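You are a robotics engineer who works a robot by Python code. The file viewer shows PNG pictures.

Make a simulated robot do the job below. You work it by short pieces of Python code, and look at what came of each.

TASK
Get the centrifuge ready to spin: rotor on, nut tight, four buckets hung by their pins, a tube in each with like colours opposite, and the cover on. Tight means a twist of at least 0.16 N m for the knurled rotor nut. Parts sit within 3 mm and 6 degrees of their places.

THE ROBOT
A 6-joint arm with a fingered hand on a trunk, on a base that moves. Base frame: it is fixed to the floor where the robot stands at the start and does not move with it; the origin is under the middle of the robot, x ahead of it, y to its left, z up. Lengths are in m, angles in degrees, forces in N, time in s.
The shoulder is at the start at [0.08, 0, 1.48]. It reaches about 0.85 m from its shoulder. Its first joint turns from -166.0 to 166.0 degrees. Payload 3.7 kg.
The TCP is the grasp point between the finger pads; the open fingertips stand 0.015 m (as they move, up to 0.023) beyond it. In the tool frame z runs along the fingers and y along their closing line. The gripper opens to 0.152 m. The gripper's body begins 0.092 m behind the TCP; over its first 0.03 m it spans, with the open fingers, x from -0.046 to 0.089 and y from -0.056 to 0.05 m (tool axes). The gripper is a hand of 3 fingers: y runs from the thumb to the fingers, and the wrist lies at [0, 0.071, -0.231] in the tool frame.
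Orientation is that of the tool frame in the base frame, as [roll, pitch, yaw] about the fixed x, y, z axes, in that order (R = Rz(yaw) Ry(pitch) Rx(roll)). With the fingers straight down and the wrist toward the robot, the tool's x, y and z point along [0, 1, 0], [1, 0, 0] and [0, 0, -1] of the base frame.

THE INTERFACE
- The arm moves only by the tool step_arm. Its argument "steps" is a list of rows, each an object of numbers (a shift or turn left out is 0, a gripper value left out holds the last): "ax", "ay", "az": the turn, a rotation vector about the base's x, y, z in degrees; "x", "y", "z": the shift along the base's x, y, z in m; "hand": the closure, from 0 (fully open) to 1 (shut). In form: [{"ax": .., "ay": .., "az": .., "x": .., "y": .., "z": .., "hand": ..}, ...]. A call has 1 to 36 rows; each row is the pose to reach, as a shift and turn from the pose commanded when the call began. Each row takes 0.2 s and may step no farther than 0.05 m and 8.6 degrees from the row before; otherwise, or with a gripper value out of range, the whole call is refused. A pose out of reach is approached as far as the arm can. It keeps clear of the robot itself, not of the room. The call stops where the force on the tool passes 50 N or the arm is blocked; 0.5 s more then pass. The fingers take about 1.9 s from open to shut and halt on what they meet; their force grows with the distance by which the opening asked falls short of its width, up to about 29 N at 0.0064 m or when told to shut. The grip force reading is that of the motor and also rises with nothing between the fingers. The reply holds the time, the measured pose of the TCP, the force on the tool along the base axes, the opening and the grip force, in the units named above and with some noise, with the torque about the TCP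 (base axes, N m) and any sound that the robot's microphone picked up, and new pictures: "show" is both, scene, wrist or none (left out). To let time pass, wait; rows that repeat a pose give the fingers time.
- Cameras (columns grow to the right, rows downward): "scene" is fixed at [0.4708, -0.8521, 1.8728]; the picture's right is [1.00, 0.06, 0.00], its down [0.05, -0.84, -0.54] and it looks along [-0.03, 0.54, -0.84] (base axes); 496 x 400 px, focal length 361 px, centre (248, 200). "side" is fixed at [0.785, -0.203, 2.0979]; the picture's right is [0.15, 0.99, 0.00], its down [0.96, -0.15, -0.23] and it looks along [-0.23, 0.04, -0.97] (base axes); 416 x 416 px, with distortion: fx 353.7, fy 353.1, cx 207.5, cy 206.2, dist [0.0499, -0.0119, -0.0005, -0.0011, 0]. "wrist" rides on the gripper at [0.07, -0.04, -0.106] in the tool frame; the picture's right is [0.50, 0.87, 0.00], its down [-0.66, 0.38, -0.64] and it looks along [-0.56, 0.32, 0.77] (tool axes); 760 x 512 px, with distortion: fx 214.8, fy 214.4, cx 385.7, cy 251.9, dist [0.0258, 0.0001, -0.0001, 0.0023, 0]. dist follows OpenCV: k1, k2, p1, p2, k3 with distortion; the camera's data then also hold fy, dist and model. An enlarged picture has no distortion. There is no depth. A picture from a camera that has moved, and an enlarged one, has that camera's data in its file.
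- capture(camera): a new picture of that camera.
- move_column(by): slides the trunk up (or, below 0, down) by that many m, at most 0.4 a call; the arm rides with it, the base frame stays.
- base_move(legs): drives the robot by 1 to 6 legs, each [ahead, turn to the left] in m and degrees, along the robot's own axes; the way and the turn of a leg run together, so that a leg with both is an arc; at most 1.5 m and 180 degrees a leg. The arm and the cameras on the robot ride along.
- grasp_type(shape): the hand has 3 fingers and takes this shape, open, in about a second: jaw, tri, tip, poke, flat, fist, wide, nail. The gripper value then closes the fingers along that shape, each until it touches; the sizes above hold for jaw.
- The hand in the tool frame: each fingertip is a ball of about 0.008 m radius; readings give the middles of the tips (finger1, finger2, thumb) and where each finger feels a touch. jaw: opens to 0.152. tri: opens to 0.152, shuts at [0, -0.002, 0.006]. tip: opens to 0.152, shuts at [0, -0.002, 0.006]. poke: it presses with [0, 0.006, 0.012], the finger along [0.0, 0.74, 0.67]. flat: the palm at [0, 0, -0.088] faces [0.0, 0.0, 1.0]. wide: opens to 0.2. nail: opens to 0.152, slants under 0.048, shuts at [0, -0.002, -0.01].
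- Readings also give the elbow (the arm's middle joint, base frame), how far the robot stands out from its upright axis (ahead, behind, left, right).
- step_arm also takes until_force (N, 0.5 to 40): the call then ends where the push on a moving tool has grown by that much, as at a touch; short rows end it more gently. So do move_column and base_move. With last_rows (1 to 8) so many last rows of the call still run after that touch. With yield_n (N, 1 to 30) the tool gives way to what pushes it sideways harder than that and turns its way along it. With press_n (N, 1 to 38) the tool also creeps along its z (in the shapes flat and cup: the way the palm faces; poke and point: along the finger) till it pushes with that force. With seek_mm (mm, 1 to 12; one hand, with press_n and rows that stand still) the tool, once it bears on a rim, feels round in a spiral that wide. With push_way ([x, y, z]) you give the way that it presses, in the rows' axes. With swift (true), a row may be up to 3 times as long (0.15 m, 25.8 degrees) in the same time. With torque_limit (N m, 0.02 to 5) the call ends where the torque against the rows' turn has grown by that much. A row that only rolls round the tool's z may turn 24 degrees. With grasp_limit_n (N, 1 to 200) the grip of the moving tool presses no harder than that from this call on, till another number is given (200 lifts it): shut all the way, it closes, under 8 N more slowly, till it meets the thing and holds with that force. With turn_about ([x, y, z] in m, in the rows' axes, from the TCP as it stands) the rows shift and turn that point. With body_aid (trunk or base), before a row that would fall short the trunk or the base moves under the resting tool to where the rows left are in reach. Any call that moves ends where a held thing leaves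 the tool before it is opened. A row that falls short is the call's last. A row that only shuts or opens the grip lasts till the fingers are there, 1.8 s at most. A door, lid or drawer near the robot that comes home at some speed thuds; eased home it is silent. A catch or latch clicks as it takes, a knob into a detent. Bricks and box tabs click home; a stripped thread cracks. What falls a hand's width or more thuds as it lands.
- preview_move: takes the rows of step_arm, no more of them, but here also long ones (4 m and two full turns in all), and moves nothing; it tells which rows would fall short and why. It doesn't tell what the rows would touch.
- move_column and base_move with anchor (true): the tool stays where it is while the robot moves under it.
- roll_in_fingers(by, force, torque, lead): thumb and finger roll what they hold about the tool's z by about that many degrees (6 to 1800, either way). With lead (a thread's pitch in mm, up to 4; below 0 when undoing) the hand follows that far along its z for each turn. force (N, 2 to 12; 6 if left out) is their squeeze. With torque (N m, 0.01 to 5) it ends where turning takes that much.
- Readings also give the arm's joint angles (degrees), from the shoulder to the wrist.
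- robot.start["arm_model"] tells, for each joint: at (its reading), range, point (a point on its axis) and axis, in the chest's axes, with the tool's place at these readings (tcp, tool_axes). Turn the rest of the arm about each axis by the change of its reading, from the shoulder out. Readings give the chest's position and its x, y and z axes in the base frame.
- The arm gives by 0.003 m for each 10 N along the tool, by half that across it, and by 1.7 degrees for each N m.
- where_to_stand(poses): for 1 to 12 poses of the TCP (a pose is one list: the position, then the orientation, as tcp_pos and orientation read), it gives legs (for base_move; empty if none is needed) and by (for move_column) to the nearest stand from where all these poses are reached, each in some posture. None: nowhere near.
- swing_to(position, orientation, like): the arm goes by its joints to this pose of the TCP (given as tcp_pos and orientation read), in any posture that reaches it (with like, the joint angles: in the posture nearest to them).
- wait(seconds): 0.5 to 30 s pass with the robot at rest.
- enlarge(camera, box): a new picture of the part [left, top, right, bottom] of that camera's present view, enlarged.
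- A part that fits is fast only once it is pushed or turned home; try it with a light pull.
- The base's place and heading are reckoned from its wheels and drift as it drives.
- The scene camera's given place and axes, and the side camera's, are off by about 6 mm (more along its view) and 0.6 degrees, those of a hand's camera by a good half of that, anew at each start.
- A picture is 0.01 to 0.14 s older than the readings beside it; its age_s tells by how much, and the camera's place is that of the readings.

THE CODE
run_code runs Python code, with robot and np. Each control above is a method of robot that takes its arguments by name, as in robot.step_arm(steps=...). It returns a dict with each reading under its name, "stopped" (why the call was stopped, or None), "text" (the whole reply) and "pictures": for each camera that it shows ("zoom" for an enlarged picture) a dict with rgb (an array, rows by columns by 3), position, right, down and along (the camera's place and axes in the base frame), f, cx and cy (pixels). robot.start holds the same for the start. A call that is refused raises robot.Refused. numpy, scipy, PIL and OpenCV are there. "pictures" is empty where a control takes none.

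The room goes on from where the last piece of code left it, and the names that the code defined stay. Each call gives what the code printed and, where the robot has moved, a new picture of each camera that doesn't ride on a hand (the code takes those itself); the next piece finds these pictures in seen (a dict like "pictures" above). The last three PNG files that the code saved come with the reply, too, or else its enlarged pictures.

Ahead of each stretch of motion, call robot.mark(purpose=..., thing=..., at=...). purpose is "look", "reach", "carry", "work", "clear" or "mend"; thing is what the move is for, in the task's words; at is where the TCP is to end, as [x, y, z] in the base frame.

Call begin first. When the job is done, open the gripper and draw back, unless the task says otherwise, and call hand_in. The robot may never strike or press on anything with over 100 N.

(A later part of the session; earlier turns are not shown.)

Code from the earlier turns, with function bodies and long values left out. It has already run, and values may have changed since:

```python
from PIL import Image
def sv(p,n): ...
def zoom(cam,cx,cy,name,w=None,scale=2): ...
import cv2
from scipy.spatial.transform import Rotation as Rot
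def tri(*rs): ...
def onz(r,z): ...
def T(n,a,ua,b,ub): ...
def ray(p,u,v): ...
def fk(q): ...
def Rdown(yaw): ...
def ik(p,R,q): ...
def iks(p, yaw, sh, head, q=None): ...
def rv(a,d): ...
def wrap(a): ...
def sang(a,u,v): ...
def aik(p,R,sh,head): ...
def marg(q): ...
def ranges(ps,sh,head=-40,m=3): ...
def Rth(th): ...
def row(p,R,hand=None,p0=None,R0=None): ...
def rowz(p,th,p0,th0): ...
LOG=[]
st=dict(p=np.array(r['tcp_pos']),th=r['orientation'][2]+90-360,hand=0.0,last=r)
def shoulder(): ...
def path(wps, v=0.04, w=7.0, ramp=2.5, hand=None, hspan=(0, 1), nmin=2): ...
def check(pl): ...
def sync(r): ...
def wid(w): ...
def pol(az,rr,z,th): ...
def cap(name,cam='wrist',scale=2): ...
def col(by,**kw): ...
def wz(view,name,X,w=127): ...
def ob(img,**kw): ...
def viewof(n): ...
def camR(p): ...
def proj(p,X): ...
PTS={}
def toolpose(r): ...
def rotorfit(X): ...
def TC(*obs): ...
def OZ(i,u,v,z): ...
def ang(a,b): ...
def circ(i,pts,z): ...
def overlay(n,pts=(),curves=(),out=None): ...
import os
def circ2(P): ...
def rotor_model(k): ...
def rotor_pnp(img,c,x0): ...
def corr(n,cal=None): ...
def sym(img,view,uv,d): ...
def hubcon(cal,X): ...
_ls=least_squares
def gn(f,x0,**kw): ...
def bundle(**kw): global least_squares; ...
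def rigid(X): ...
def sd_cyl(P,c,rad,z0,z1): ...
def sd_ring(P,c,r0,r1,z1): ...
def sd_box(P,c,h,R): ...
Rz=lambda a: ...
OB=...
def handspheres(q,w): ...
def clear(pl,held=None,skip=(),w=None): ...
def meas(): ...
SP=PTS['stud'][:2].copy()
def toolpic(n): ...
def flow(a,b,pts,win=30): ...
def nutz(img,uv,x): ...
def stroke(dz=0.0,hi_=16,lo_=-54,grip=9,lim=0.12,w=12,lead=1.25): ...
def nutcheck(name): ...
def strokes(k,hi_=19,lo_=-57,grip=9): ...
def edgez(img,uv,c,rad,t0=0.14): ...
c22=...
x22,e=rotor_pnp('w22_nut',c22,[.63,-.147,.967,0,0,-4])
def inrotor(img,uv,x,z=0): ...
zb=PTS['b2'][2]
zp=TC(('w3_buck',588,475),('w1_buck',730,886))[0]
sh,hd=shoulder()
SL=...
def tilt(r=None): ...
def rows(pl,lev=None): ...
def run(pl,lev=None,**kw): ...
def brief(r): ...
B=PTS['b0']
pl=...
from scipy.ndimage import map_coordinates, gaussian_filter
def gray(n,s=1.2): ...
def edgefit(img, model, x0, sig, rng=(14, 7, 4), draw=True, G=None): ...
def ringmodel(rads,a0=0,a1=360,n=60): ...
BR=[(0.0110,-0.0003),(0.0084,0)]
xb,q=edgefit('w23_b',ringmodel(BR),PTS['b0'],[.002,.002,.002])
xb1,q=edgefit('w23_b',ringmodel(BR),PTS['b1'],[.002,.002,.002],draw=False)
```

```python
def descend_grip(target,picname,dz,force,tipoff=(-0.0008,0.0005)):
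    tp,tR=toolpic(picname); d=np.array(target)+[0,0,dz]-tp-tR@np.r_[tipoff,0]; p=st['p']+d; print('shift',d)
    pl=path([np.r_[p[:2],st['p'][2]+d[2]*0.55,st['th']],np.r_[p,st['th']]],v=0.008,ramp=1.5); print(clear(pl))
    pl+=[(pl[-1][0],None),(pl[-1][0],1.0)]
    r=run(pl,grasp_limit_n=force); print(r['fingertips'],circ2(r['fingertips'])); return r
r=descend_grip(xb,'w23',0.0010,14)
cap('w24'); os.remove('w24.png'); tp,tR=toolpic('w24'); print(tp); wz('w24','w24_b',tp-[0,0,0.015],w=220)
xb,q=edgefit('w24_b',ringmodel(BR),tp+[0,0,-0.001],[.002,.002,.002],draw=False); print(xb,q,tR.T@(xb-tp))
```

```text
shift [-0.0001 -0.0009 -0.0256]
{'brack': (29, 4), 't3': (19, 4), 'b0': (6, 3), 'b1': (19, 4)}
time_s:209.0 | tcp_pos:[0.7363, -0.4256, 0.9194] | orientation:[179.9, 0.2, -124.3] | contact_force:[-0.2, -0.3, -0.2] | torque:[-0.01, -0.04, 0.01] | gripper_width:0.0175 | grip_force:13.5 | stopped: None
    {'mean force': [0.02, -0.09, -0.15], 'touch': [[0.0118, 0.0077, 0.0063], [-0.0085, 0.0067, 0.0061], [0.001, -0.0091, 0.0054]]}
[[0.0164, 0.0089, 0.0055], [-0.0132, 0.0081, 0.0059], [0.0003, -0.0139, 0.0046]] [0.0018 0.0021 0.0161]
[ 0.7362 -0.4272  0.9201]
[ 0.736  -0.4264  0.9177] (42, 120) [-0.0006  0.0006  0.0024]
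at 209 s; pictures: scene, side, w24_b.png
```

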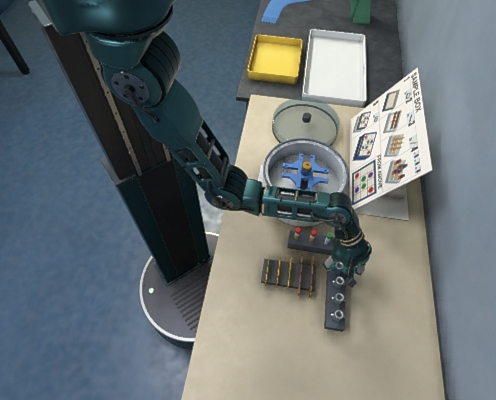

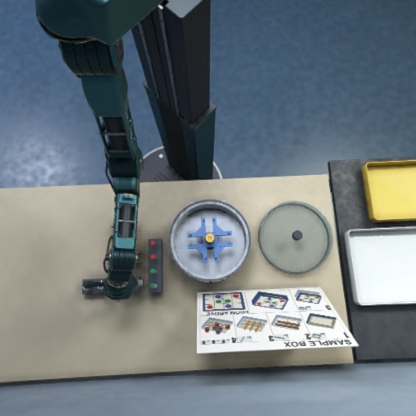

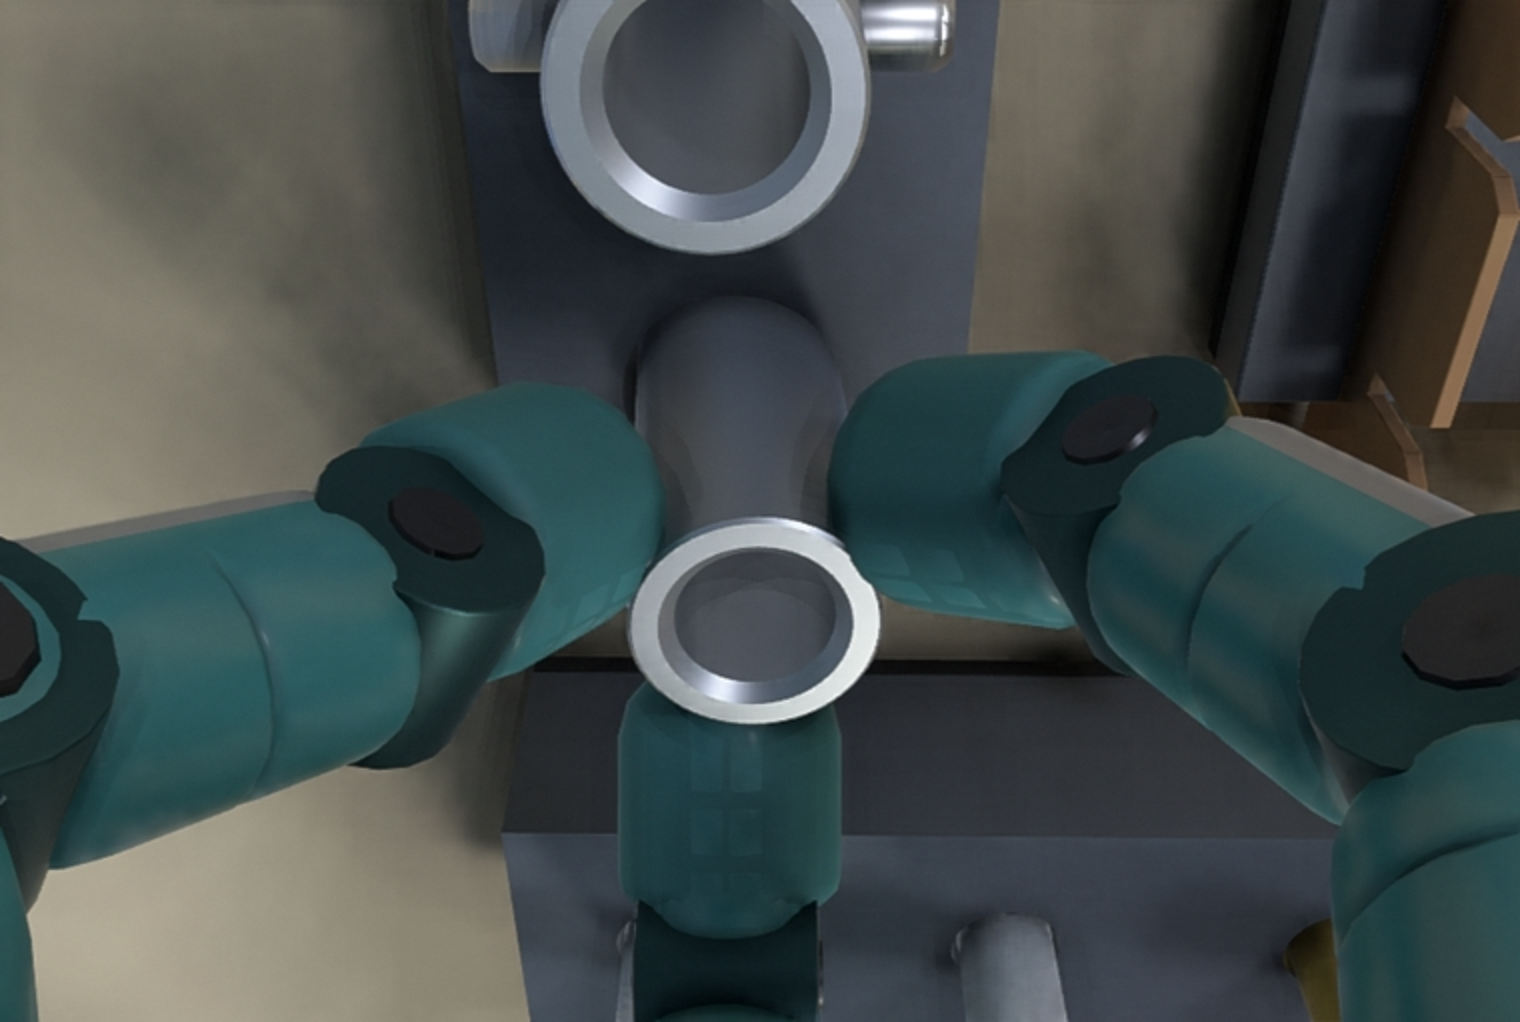

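```python
RC=np.array([0.6306,-0.1470]); RY=-4.1; ZP=0.968
SL={k:RC+0.0619*np.array([np.cos(np.radians(RY+a)),np.sin(np.radians(RY+a))]) for k,a in dict(far=0,left=90,near=180,right=270).items()}
def refit(img,guess,rads=BR,G=None,span=0.004):
    G=gray(img) if G is None else G; best=None
    for dx in (-span*.6,0,span*.6):
        for dy in (-span*.6,0,span*.6):
            x,q=edgefit(img,ringmodel(rads,n=40),np.array(guess)+[dx,dy,0],[.003,.003,.002],draw=False,G=G)
            if best is None or q[0]>best[1][0]: best=(x,q)
    return best
xb,q=refit('w24_b',tp+[0,0,-0.002]); BIN=tR.T@(xb-tp); print(xb,q,BIN)
del OB['b0']
off=(Rth(-34)@BIN)[:2]; tg=SL['right']-off; p=st['p']
pl=path([[p[0],p[1],0.955,-34],[p[0]-0.006,p[1]+0.012,1.02,-34],[0.69,-0.335,1.062,-34],[tg[0]+0.012,tg[1]-0.025,1.062,-34],[tg[0],tg[1],1.045,-34]],v=0.028); print(check(pl),clear(pl,held=(0.066,0.011),w=0.018,skip=('brack',)))
robot.mark(purpose='carry',thing='first bucket',at=[float(tg[0]),float(tg[1]),0.984])
r=run(pl); print(r['fingertips'])
cap('w25'); os.remove('w25.png'); tp,tR=toolpic('w25'); print(tp); wz('w25','w25_b',tp-[0,0,0.04],w=220)
uv=proj(corr('sc'),tp-[0,0,0.04])[0]; zoom('scene',uv[0],uv[1],'sc_b25',w=50)
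uv=proj(corr('si'),tp-[0,0,0.04])[0]; zoom('side',uv[0],uv[1],'si_b25',w=40)
```

```text
[ 0.734  -0.4258  0.919 ] (57, 80) [0.     0.0026 0.0012]
(15, np.float64(10.7), 12, array([ -78.,   12.,  117.,  -36., -104., -135.])) {'bowl': (16, 11), 'rotor': (11, 14), 't3': (25, 0), 'b1': (19, 0)}
time_s:212.5 | tcp_pos:[0.6264, -0.2093, 1.0449] | orientation:[179.9, 0.2, -124.3] | contact_force:[-0.4, -0.1, 0.1] | torque:[0.02, -0.01, 0.02] | gripper_width:0.0185 | grip_force:14.2 | stopped: None
    {'touch': [[0.0109, 0.0078, 0.0058], [-0.0076, 0.0068, 0.0054], [0.0011, -0.0093, 0.0049]]}
[[0.0161, 0.0089, 0.0048], [-0.0132, 0.0081, 0.0059], [0.0003, -0.0139, 0.0046]]
[ 0.6273 -0.2107  1.0456]
at 212 s; pictures: scene, side, w25_b.png, sc_b25.png, si_b25.png
```

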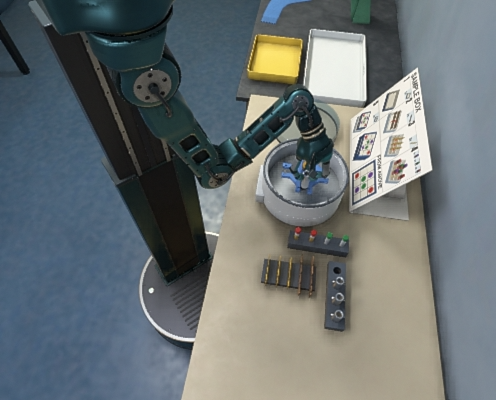

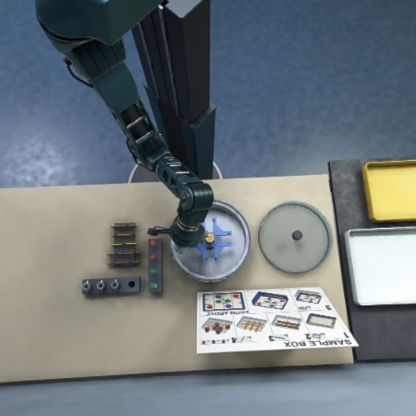

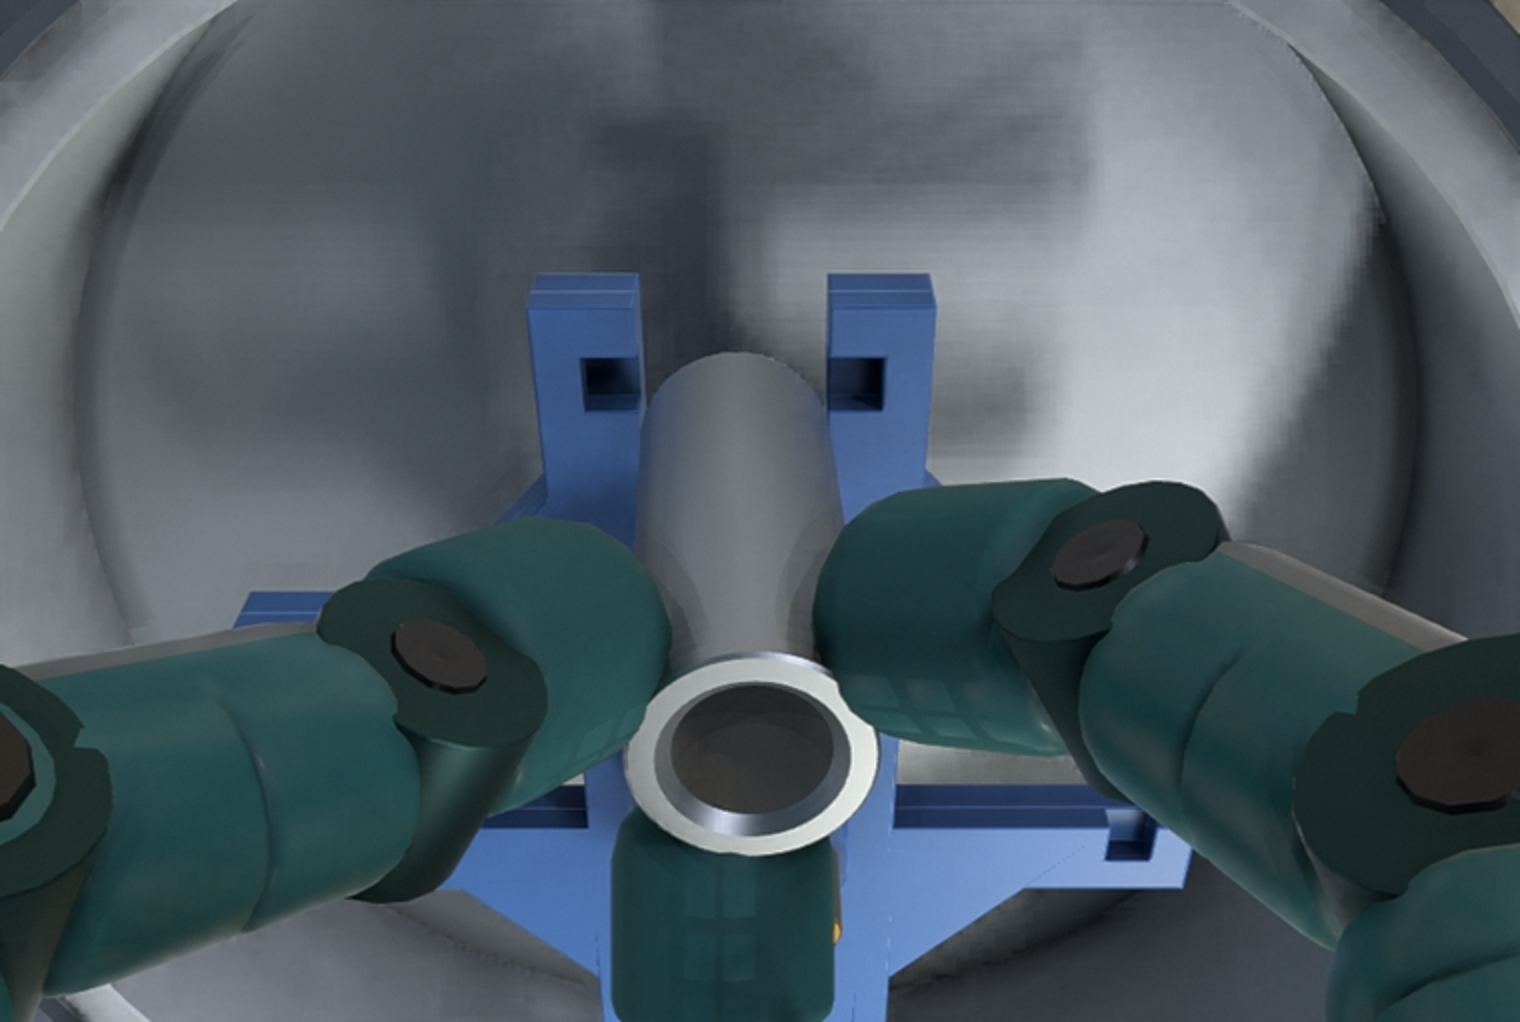

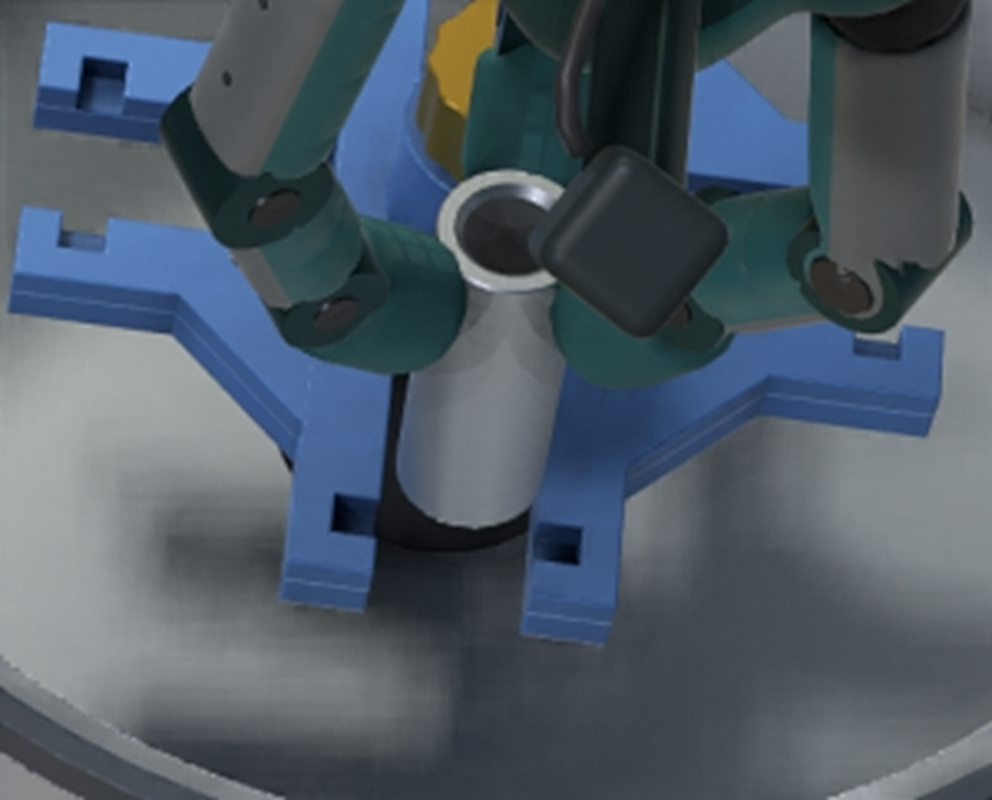

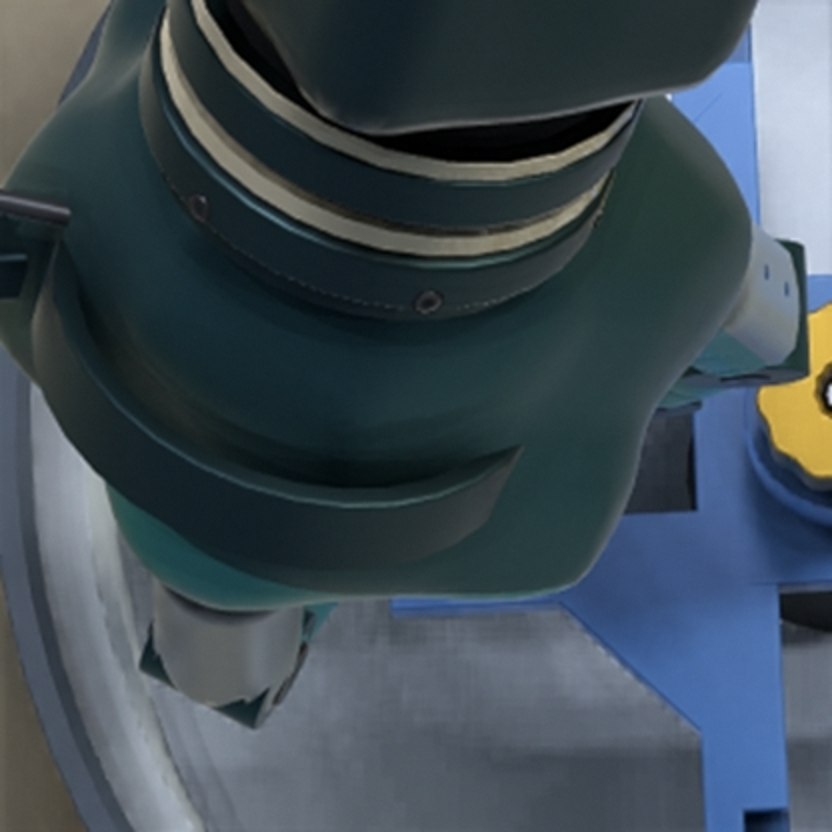

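```python
def rotor_edges():
    segs=[]
    for k in range(4):
        Q=Rz(90*k)
        for s in (1,-1):
            L=[((0.0716,0.012),(0.0716,0.0248)),((0.0716,0.0248),(0.047,0.0248)),((0.0716,0.012),(0.0656,0.012)),((0.058,0.012),(0.024,0.012)),((0.0654,0.012),(0.0654,0.0188)),((0.0654,0.0188),(0.0584,0.0188)),((0.0584,0.0188),(0.0584,0.012)),((0.024,0.012),(0.024,0))]
            for a,b in L: segs.append((Q@[a[0],s*a[1],0],Q@[b[0],s*b[1],0]))
    P=[];Tn=[]
    for a,b in segs:
        l=np.linalg.norm(b-a); n=max(3,int(l/0.003))
        for t in np.linspace(.2,.8,n): P.append(a+(b-a)*t); Tn.append((b-a)/l)
    return np.array(P),np.array(Tn)
RP,RTn=rotor_edges()
def rotorfit_img(img,G=None):
    G=gray(img) if G is None else G; p=corr(img); x0=np.r_[RC,ZP,0,0,RY]
    blue=(G[...,2]>1.35*G[...,0])&(G[...,2]>1.25*G[...,1]); near=cv2.erode(cv2.dilate(blue.astype(np.uint8),np.ones((9,9))),np.ones((3,3)))
    teal=((G[...,1]>1.3*G[...,0])&(G[...,2]<1.25*G[...,1])).astype(np.uint8); teal=cv2.dilate(cv2.erode(teal,np.ones((7,7))),np.ones((25,25)))
    U=proj(p,RP@Rz(RY).T+x0[:3]); ok=(U[:,0]>8)&(U[:,1]>8)&(U[:,0]<G.shape[1]-8)&(U[:,1]<G.shape[0]-8)
    ui=np.clip(U.astype(int),0,[G.shape[1]-1,G.shape[0]-1]); ok&=(near[ui[:,1],ui[:,0]]>0)&(teal[ui[:,1],ui[:,0]]==0)
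    def model(x):
        R=Rot.from_euler('xyz',x[3:],degrees=True).as_matrix(); return RP[ok]@R.T+x[:3],RTn[ok]@R.T
    best=None
    for dx in (-.0012,0,.0012):
        for dy in (-.0012,0,.0012):
            x,q=edgefit(img,model,x0+[dx,dy,0,0,0,0],[.003,.003,.001,.1,.1,.2],rng=(7,4,3),draw=False,G=G)
            if best is None or q[0]>best[1][0]: best=(x,q)
    return best[0],best[1],model
def bucketmodel(p,zs=(0.030,0.058),Lfix=None):
    o=p['position']
    def model(x):
        R=Rot.from_rotvec(np.radians([x[3],x[4],0])).as_matrix(); ax=R[:,2]; P,Tn=ringmodel(BR,n=40)(np.zeros(3)); P=[P@R.T+x[:3]]; Tn=[Tn@R.T]
        v=o-x[:3]; v=v-ax*(v@ax); D=np.linalg.norm(v); e1=v/D; e2=np.cross(ax,e1); ca=0.011/D; sa=np.sqrt(1-ca*ca)
        for s in (1,-1):
            zz=np.linspace(zs[0],zs[1],15); P.append(x[:3]+0.011*(ca*e1+s*sa*e2)-zz[:,None]*ax); Tn.append(np.tile(ax,(15,1)))
        a=np.radians(np.linspace(-60,60,20)); P.append(x[:3]-x[5]*ax+0.0108*(np.cos(a)[:,None]*e1+np.sin(a)[:,None]*e2)); Tn.append(-np.sin(a)[:,None]*e1+np.cos(a)[:,None]*e2)
        return np.vstack(P),np.vstack(Tn)
    return model
def drawm(img,sets):
    im=cv2.imread(img+'.png'); p=corr(img)
    for P in sets:
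        for u,v in proj(p,P):
            if abs(u)<4000 and abs(v)<4000: cv2.circle(im,(int(u),int(v)),1,(0,0,255),-1)
    cv2.imwrite(img+'_o.png',im)
G=gray('w25_b'); xr,q,rm=rotorfit_img('w25_b',G); print(xr,q)
xb,q=refit('w25_b',tp+tR@BIN,G=G); print(xb,q,tR.T@(xb-tp))
bm=bucketmodel(corr('w25_b')); res=[]
for L in (0.060,0.062,0.064,0.066):
  for ty in (-1,0,1):
    x,q=edgefit('w25_b',bm,np.r_[xb,0,ty,L],[.001,.001,.001,2,2,.003],rng=(10,5,3),draw=False,G=G); res.append((q[0],x))
res.sort(key=lambda a:-a[0])
for a in res[:4]: print(a)
xk=res[0][1]; drawm('w25_b',[rm(xr)[0],bm(xk)[0]])
def inslot(xk,xr,slot):
    a=dict(far=0,left=90,near=180,right=270)[slot]; R=Rz(xr[5]+a); ax=Rot.from_rotvec(np.radians([xk[3],xk[4],0])).as_matrix()[:,2]
    return {n:((R.T@(xk[:3]-d*ax-xr[:3])-[0.0619,0,0])*1000).round(1) for n,d in dict(top=0,pin=0.0159,bottom=xk[5]).items()}
print(inslot(xk,xr,'right'))
```

```text
[ 0.632  -0.1472  0.9686 -0.03   -0.0081 -4.1797] (77, 83)
[ 0.6248 -0.2084  1.0446] (58, 80) [-0.0005  0.0033  0.001 ]
(97, array([ 0.6247, -0.2079,  1.0438,  2.5925, -1.7318,  0.0687]))
(95, array([ 0.6247, -0.2081,  1.044 ,  2.5132, -1.8715,  0.0683]))
(95, array([ 0.6247, -0.2081,  1.044 ,  2.4752, -1.8816,  0.0682]))
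(95, array([ 0.6247, -0.2081,  1.044 ,  2.5099, -1.8791,  0.0684]))
{'top': array([-0.8, -2.8, 75.1]), 'pin': array([-1.5, -2.4, 59.2]), 'bottom': array([-4. , -1. ,  6.6])}
at 212 s; pictures: w25_b_o.png
```

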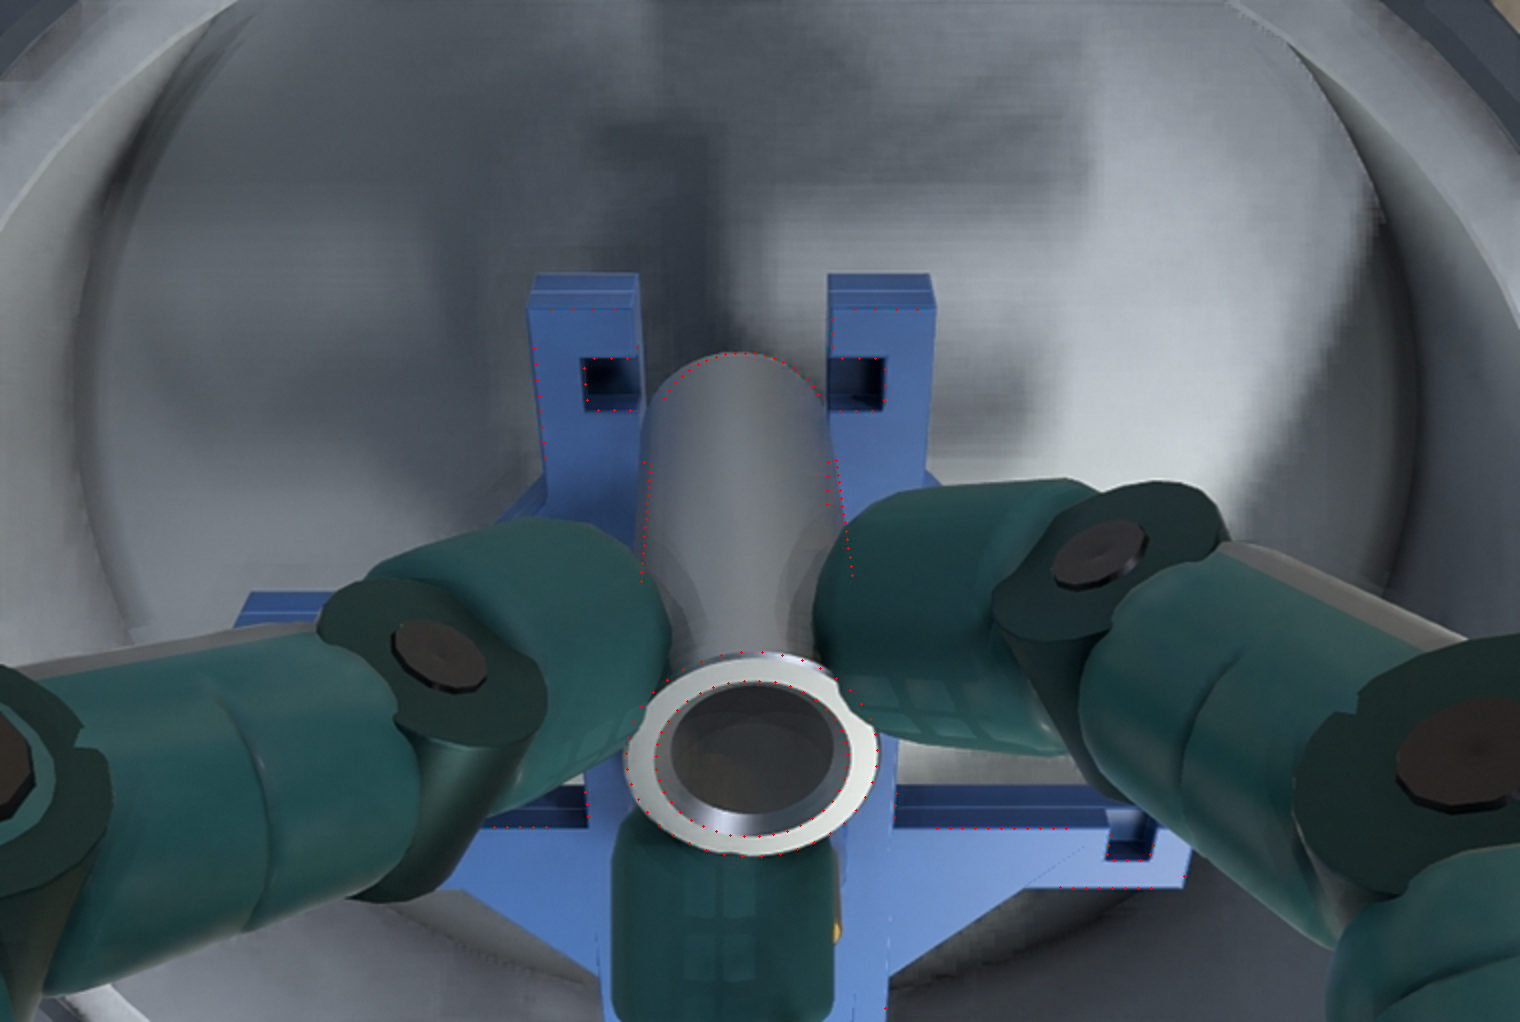

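```python
# tilt bias test on the upright bucket in the rack
def ringtilt(rads):
    def model(x):
        R=Rot.from_rotvec(np.radians([x[3],x[4],0])).as_matrix(); P,Tn=ringmodel(rads,n=80)(np.zeros(3)); return P@R.T+x[:3],Tn@R.T
    return model
for rads in (BR,[(0.0084,0)]):
    print(edgefit('w23_b',ringtilt(rads),np.r_[0.7369,-0.4254,0.9174,0,0],[.001,.001,.001,3,3],rng=(4,3),draw=False))
    print(edgefit('w25_b',ringtilt(rads),np.r_[xk[:3],0,-2],[.001,.001,.001,3,3],rng=(4,3),draw=False))
Gs=gray('sc_b25'); xs,q,_=rotorfit_img('sc_b25',Gs); print('rotor in scene',xs,q)
sh_=xr[:3]-xs[:3]
def bottom_res(y):
    out=[]
    for img,pts,off in (('w25_b',[(738,352),(680,371),(797,372),(655,393),(820,394)],np.zeros(3)),('sc_b25',[(472,528),(420,507),(520,512),(402,483)],sh_)):
        for uv in pts:
            P=OZ(img,*uv,y[2]-off[2])+off; out.append((np.linalg.norm(P[:2]-y[:2])-y[3])*1000)
    return np.r_[out,(y[3]-0.0108)*1000]
s=_ls(bottom_res,[0.626,-0.208,0.98,0.0108],x_scale=0.001); print(s.x,s.fun.round(2),'L',xk[2]-s.x[2])
print((Rz(xr[5]+270).T@(s.x[:3]-xr[:3])-[0.0619,0,0])*1000)
```

```text
(array([ 0.7369, -0.4253,  0.9172,  0.3763, -0.3826]), (155, 160))
(array([ 0.6246, -0.2093,  1.0455,  0.5061, -2.8165]), (132, 160))
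(array([ 0.7369, -0.4254,  0.9174, -0.0353, -0.2957]), (79, 80))
(array([ 0.6245, -0.2097,  1.046 ,  0.1568, -2.5139]), (80, 80))
rotor in scene [ 0.6301 -0.151   0.9729 -0.0988  0.0352 -4.0218] (132, 140)
[ 0.6266 -0.2113  0.9895  0.0108] [-0.02 -0.12 -0.07  0.21  0.1   0.19 -0.02 -0.21 -0.08 -0.01] L 0.05429090956109983
[ 2.4764 -0.7585 20.8336]
at 212 s; pictures: none, as the robot has not moved
```

```python
IR=[(0.0084,0)]
def bucketpose(img,guess,G=None):
    G=gray(img) if G is None else G
    x,q=refit(img,guess,G=G); best=None
    for t in ((0,0),(2,0),(-2,0),(0,2),(0,-2)):
        y,q=edgefit(img,ringtilt(IR),np.r_[x,t],[.002,.002,.002,3,3],rng=(5,3,2),draw=False,G=G)
        if best is None or q[0]>best[1][0]: best=(y,q)
    return best
xk5,q=bucketpose('w25_b',tp+tR@BIN,G); print(xk5,q)
def bodyfit(img,xk5,G,L=0.062,sL=0.004):
    full=bucketmodel(corr(img),zs=(0.042,0.058))
    def model(x):
        P,Tn=full(x); P1,T1=ringtilt(IR)(x[:5]); return np.vstack([P1,P[80:]]),np.vstack([T1,Tn[80:]])
    best=None
    for dl in (-0.002,0,0.002):
        x,q=edgefit(img,model,np.r_[xk5,L+dl],[.001,.001,.001,1,1,sL],rng=(7,4,3),draw=False,G=G)
        if best is None or q[0]>best[1][0]: best=(x,q)
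    return best[0],best[1],model
xk,q,bm=bodyfit('w25_b',xk5,G); print(xk,q,inslot(xk,xr,'right')); drawm('w25_b',[bm(xk)[0]])
```

```text
[ 0.6245 -0.2097  1.0461  0.2    -2.526 ] (80, 80)
[ 0.6245 -0.21    1.0464 -0.0045 -2.4789  0.0601] (130, 130) {'top': array([ 1.3, -2.9, 77.8]), 'pin': array([ 1.2, -2.2, 61.9]), 'bottom': array([ 1.1, -0.3, 17.7])}
at 212 s; pictures: w25_b_o.png
```

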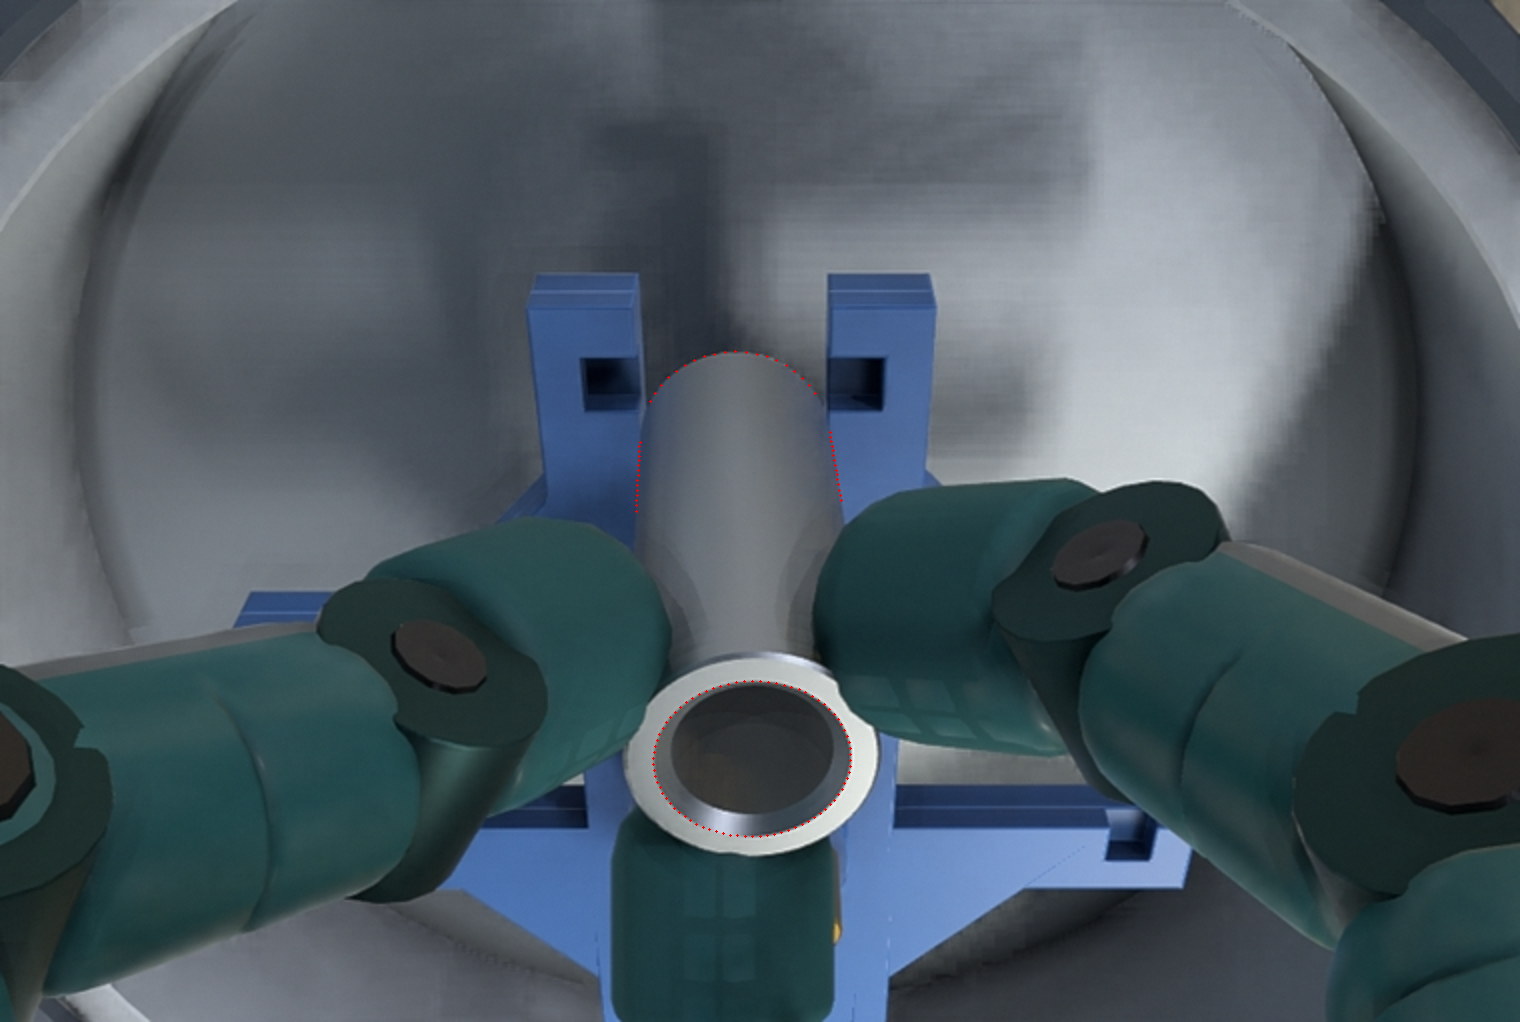

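```python
def rows(pl,lev=None):
    out=[]; n=len(pl)
    if lev is not None: lev,nl=(lev if isinstance(lev,tuple) else (lev,max(1,n*0.7)))
    for i,(q,h) in enumerate(pl):
        x=rowz(q[:3],q[3],st['p'],st['th'])
        if lev is not None:
            a=np.degrees((Rot.from_rotvec([0,0,np.radians(q[3]-st['th'])])*Rot.from_rotvec(np.radians(lev)*min(1,(i+1)/nl))).as_rotvec())
            x.update(ax=float(a[0]),ay=float(a[1]),az=float(a[2]))
        if h is not None: x['hand']=float(np.clip(h,0,1))
        out.append(x)
    return out
def hang(xk,xr,slot,radbias=0.0,dth=0.0):
    a=dict(far=0,left=90,near=180,right=270)[slot]; R=Rz(xr[5]+a); o=inslot(xk,xr,slot)
    d=-R@np.array([o['top'][0]/1000-radbias,o['top'][1]/1000,0]); down=o['pin'][2]/1000+0.0016; p=st['p']+d; th=st['th']+dth
    pl=[(np.r_[st['p']+d*a_-[0,0,z],st['th']+dth*a_],None) for a_,z in ((.3,.001),(.7,.003),(1,.006))]
    for z in np.linspace(0.010,down+0.002,14): pl.append((np.r_[p-[0,0,z],th],None))
    z0=meas()[2]; r=run(pl,lev=(np.array([-xk[3],-xk[4],0]),3),until_force=3); print('went down',z0-meas()[2],'of',down); return r
r=hang(xk,xr,'right',radbias=0.0004)
cap('w26'); os.remove('w26.png'); tp,tR=toolpic('w26'); print(tp); wz('w26','w26_b',tp-[0,0,0.015],w=300)
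G=gray('w26_b'); xr,q,rm=rotorfit_img('w26_b',G); print(xr,q)
xk5,q=bucketpose('w26_b',tp+tR@np.array([-0.0005,0.003,0]),G); print(xk5,q,inslot(np.r_[xk5,.06],xr,'right'))
```

```text
time_s:216.6 | tcp_pos:[0.6299, -0.2095, 0.983] | orientation:[177.7, -1.3, -124.2] | contact_force:[-1.1, 0.1, -1.3] | torque:[0.0, -0.01, 0.03] | gripper_width:0.0178 | grip_force:13.5 | stopped: stopped in row 17: the force on the tool changed by as much as was asked; the commanded pose now lies on the row's line, as far along as the tool got
    {'touch': [[0.0106, 0.008, 0.0051], [-0.0079, 0.007, 0.0054], [0.0014, -0.0075, 0.0051]]}
went down 0.061899999999999955 of 0.0635
[ 0.6307 -0.2102  0.9824]
[ 0.6305 -0.1481  0.9678 -0.3458  0.0256 -4.1165] (112, 114)
[ 0.6279 -0.2095  0.9831 -0.0416  1.3053] (80, 80) {'top': array([-0.4,  1.8, 15.3]), 'pin': array([-0.4,  1.5, -0.6]), 'bottom': array([ -0.3,   0.5, -44.6])}
at 217 s; pictures: scene, side, w26_b.png
```

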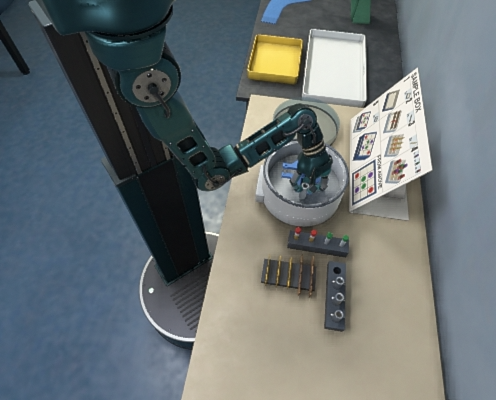

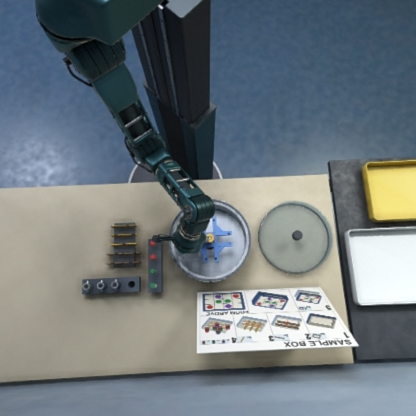

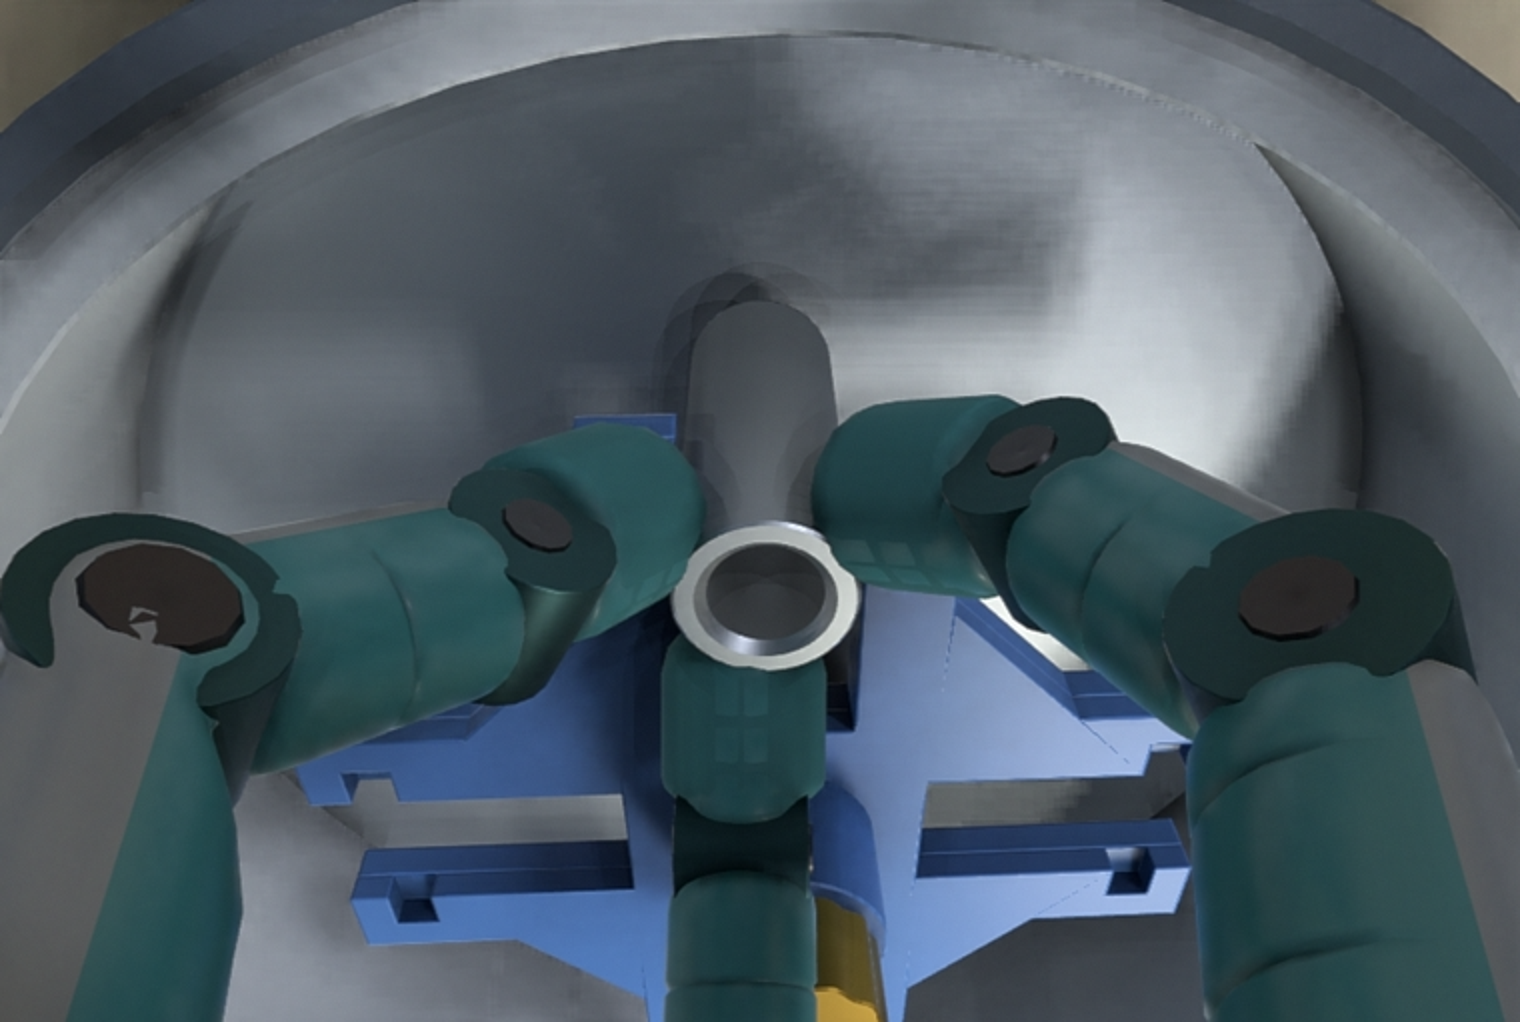

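```python
robot.mark(purpose='clear',thing='first bucket',at=[0.63,-0.21,1.02])
r=run([(np.r_[st['p'],st['th']],wid(0.032))]); print(r['fingertips'])
cap('w27'); os.remove('w27.png'); tp,tR=toolpic('w27'); wz('w27','w27_b',tp-[0,0,0.015],w=300)
OB['bR']=lambda P:sd_cyl(P,SL['right'],0.011,0.92,0.983)
B=PTS['b1']; p=st['p']
pl=path([[p[0],p[1]-0.001,1.012,-34],[0.655,-0.27,1.025,-34],[0.715,-0.41,0.99,-34],[B[0],B[1]+0.002,0.957,-34],[B[0],B[1],0.943,-34]],v=0.03)
print(check(pl),clear(pl))
```

```text
time_s:218.1 | tcp_pos:[0.6306, -0.2123, 0.9837] | orientation:[177.6, -1.2, -124.5] | contact_force:[-1.3, -8.4, -0.4] | torque:[0.15, 0.0, 0.01] | gripper_width:0.0324 | grip_force:0.1 | stopped: None
    {'mean force': [-0.34, -3.17, -0.26], 'touch': [None, [-0.0454, 0.0279, -0.0204], None]}
[[0.0209, 0.0122, 0.0065], [-0.0183, 0.0108, 0.0049], [0.0003, -0.024, 0.0064]]
(14, np.float64(15.6), 11, array([ -39.,   17.,   87.,  -15.,  -68., -156.])) {'bowl': (24, 0), 'stud': (12, 0), 'hub': (8, 0), 'rotor': (4, 0), 'b1': (14, 13), 'b2': (26, 13), 'nut': (2, 0), 'bR': (2, 0)}
at 218 s; pictures: scene, side, w27_b.png
```

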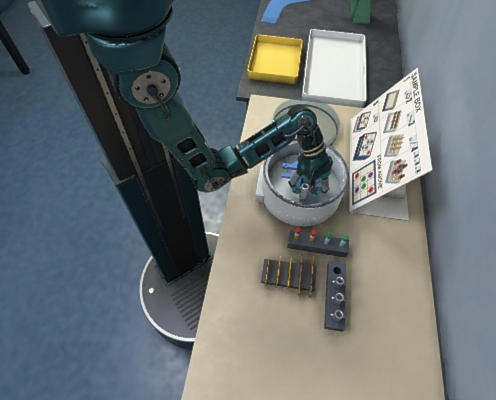

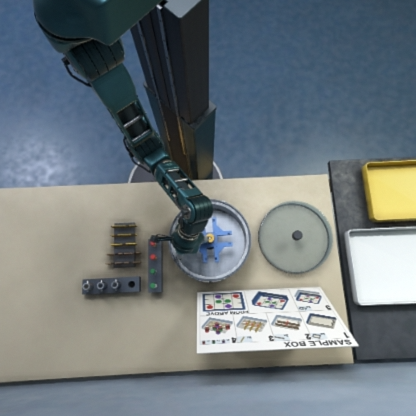

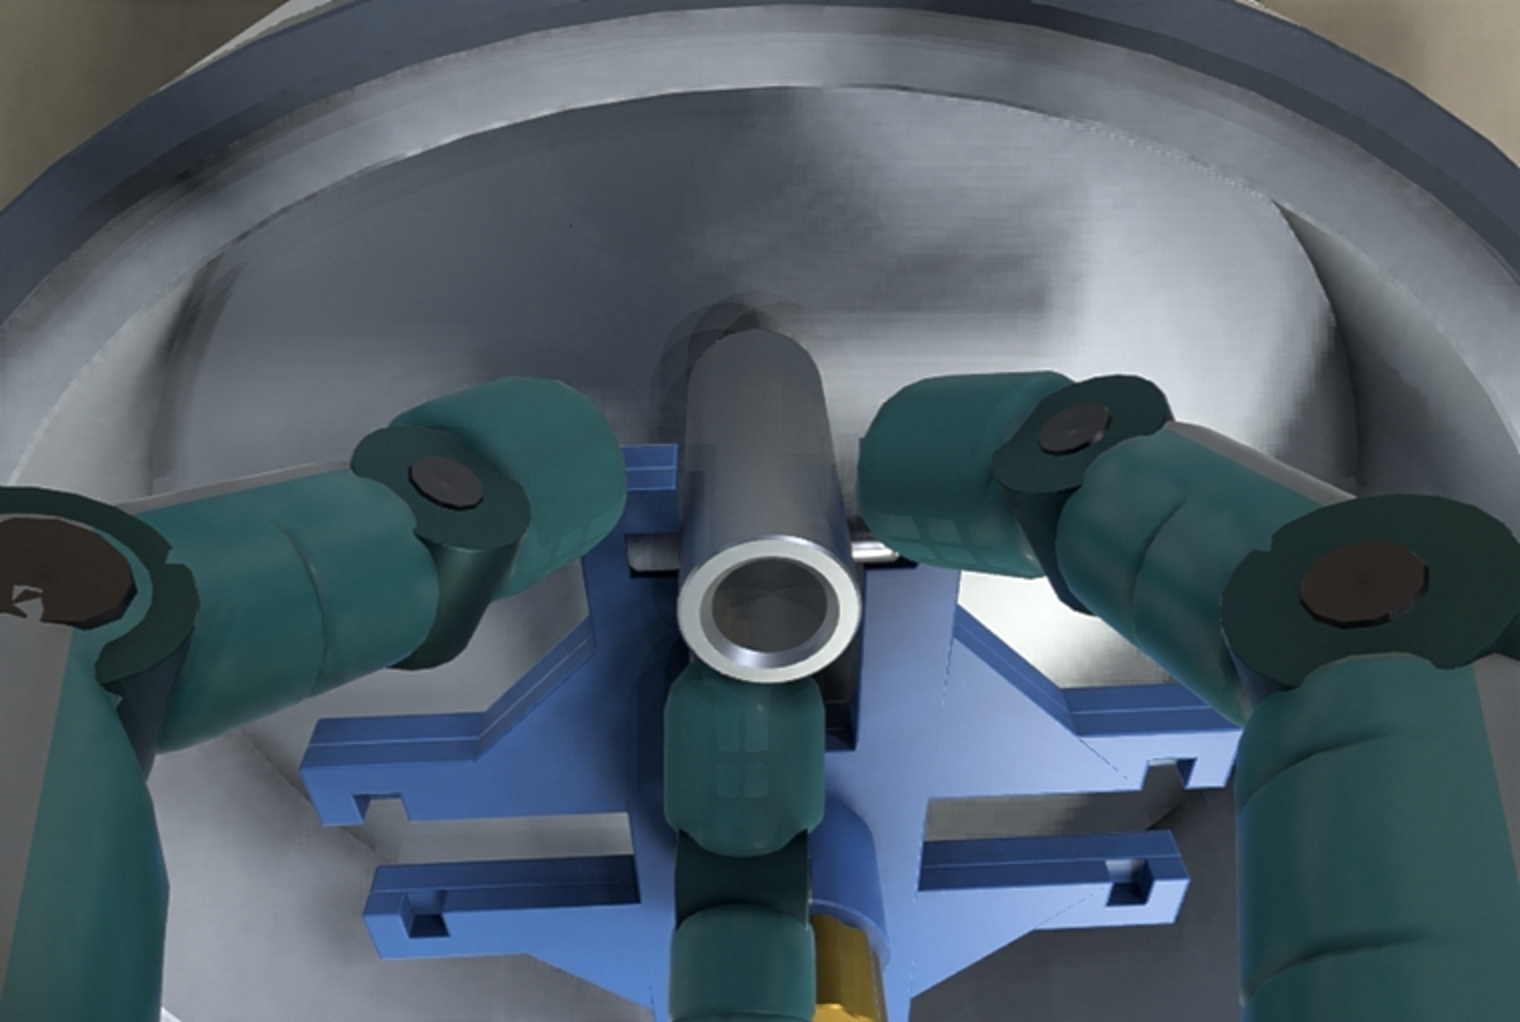

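```python
def handspheres(q,w):
    rt=w/2+0.008; S=[]
    for a in (0,120,240):
        e=np.array([np.cos(np.radians(q[3]+a)),np.sin(np.radians(q[3]+a)),0])
        J=[(rt,-0.006,0.0088),(0.037+(rt-0.02)*0.72,0.021,0.0135),(0.056+(rt-0.02)*0.55,0.0505,0.015),(0.04,0.095,0.015)]
        for j in range(3):
            for t in (0,.33,.66):
                x=np.array(J[j])*(1-t)+np.array(J[j+1])*t; S.append(np.r_[q[:3]+e*x[0]+[0,0,x[1]],x[2]])
    a=np.radians(q[3]-60); S.append(np.r_[q[:3]+[0.083*np.cos(a),0.083*np.sin(a),0.11],0.02]); S.append(np.r_[q[:3]+[0,0,0.14],0.055])
    return np.array(S)
pl=path([[p[0],p[1],1.014,-34],[0.655,-0.27,1.027,-34],[0.715,-0.41,0.99,-34],[B[0],B[1]+0.002,0.957,-34],[B[0],B[1],0.943,-34]],v=0.03,ramp=3)
print(check(pl),clear(pl))
robot.mark(purpose='reach',thing='second bucket',at=[float(B[0]),float(B[1]),0.920])
lv=np.array([xk[3],xk[4],0])+[-0.2,0,0]
r=run(pl,lev=(lv,10)); print(tilt(),r['fingertips'])
cap('w28'); os.remove('w28.png'); tp,tR=toolpic('w28'); print(tp); wz('w28','w28_b',B-[0,0,0.01],w=260)
xb,q=refit('w28_b',B,rads=IR,span=0.002); print(xb,q,xb-tp)
zoom('side',200,238,'si_r28')
```

```text
(15, np.float64(15.5), 12, array([ -38.,   17.,   86.,  -15.,  -67., -157.])) {'bowl': (20, 0), 'stud': (7, 0), 'hub': (3, 0), 'rotor': (3, 0), 'b1': (13, 14), 'b2': (25, 14), 'nut': (-4, 0), 'bR': (1, 0)}
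time_s:221.8 | tcp_pos:[0.7356, -0.47, 0.9424] | orientation:[180.0, -0.1, -124.0] | contact_force:[0.0, 0.3, 0.3] | torque:[-0.03, 0.0, -0.01] | gripper_width:0.0325 | grip_force:0.0 | stopped: None
[ 0.0829 -0.0559  0.    ] [[0.0209, 0.0122, 0.0065], [-0.0212, 0.0123, 0.0066], [0.0003, -0.024, 0.0064]]
[ 0.7369 -0.4696  0.9427]
[ 0.7347 -0.4699  0.9175] (39, 40) [-0.0022 -0.0003 -0.0253]
at 222 s; pictures: scene, side, w28_b.png, si_r28.png
```

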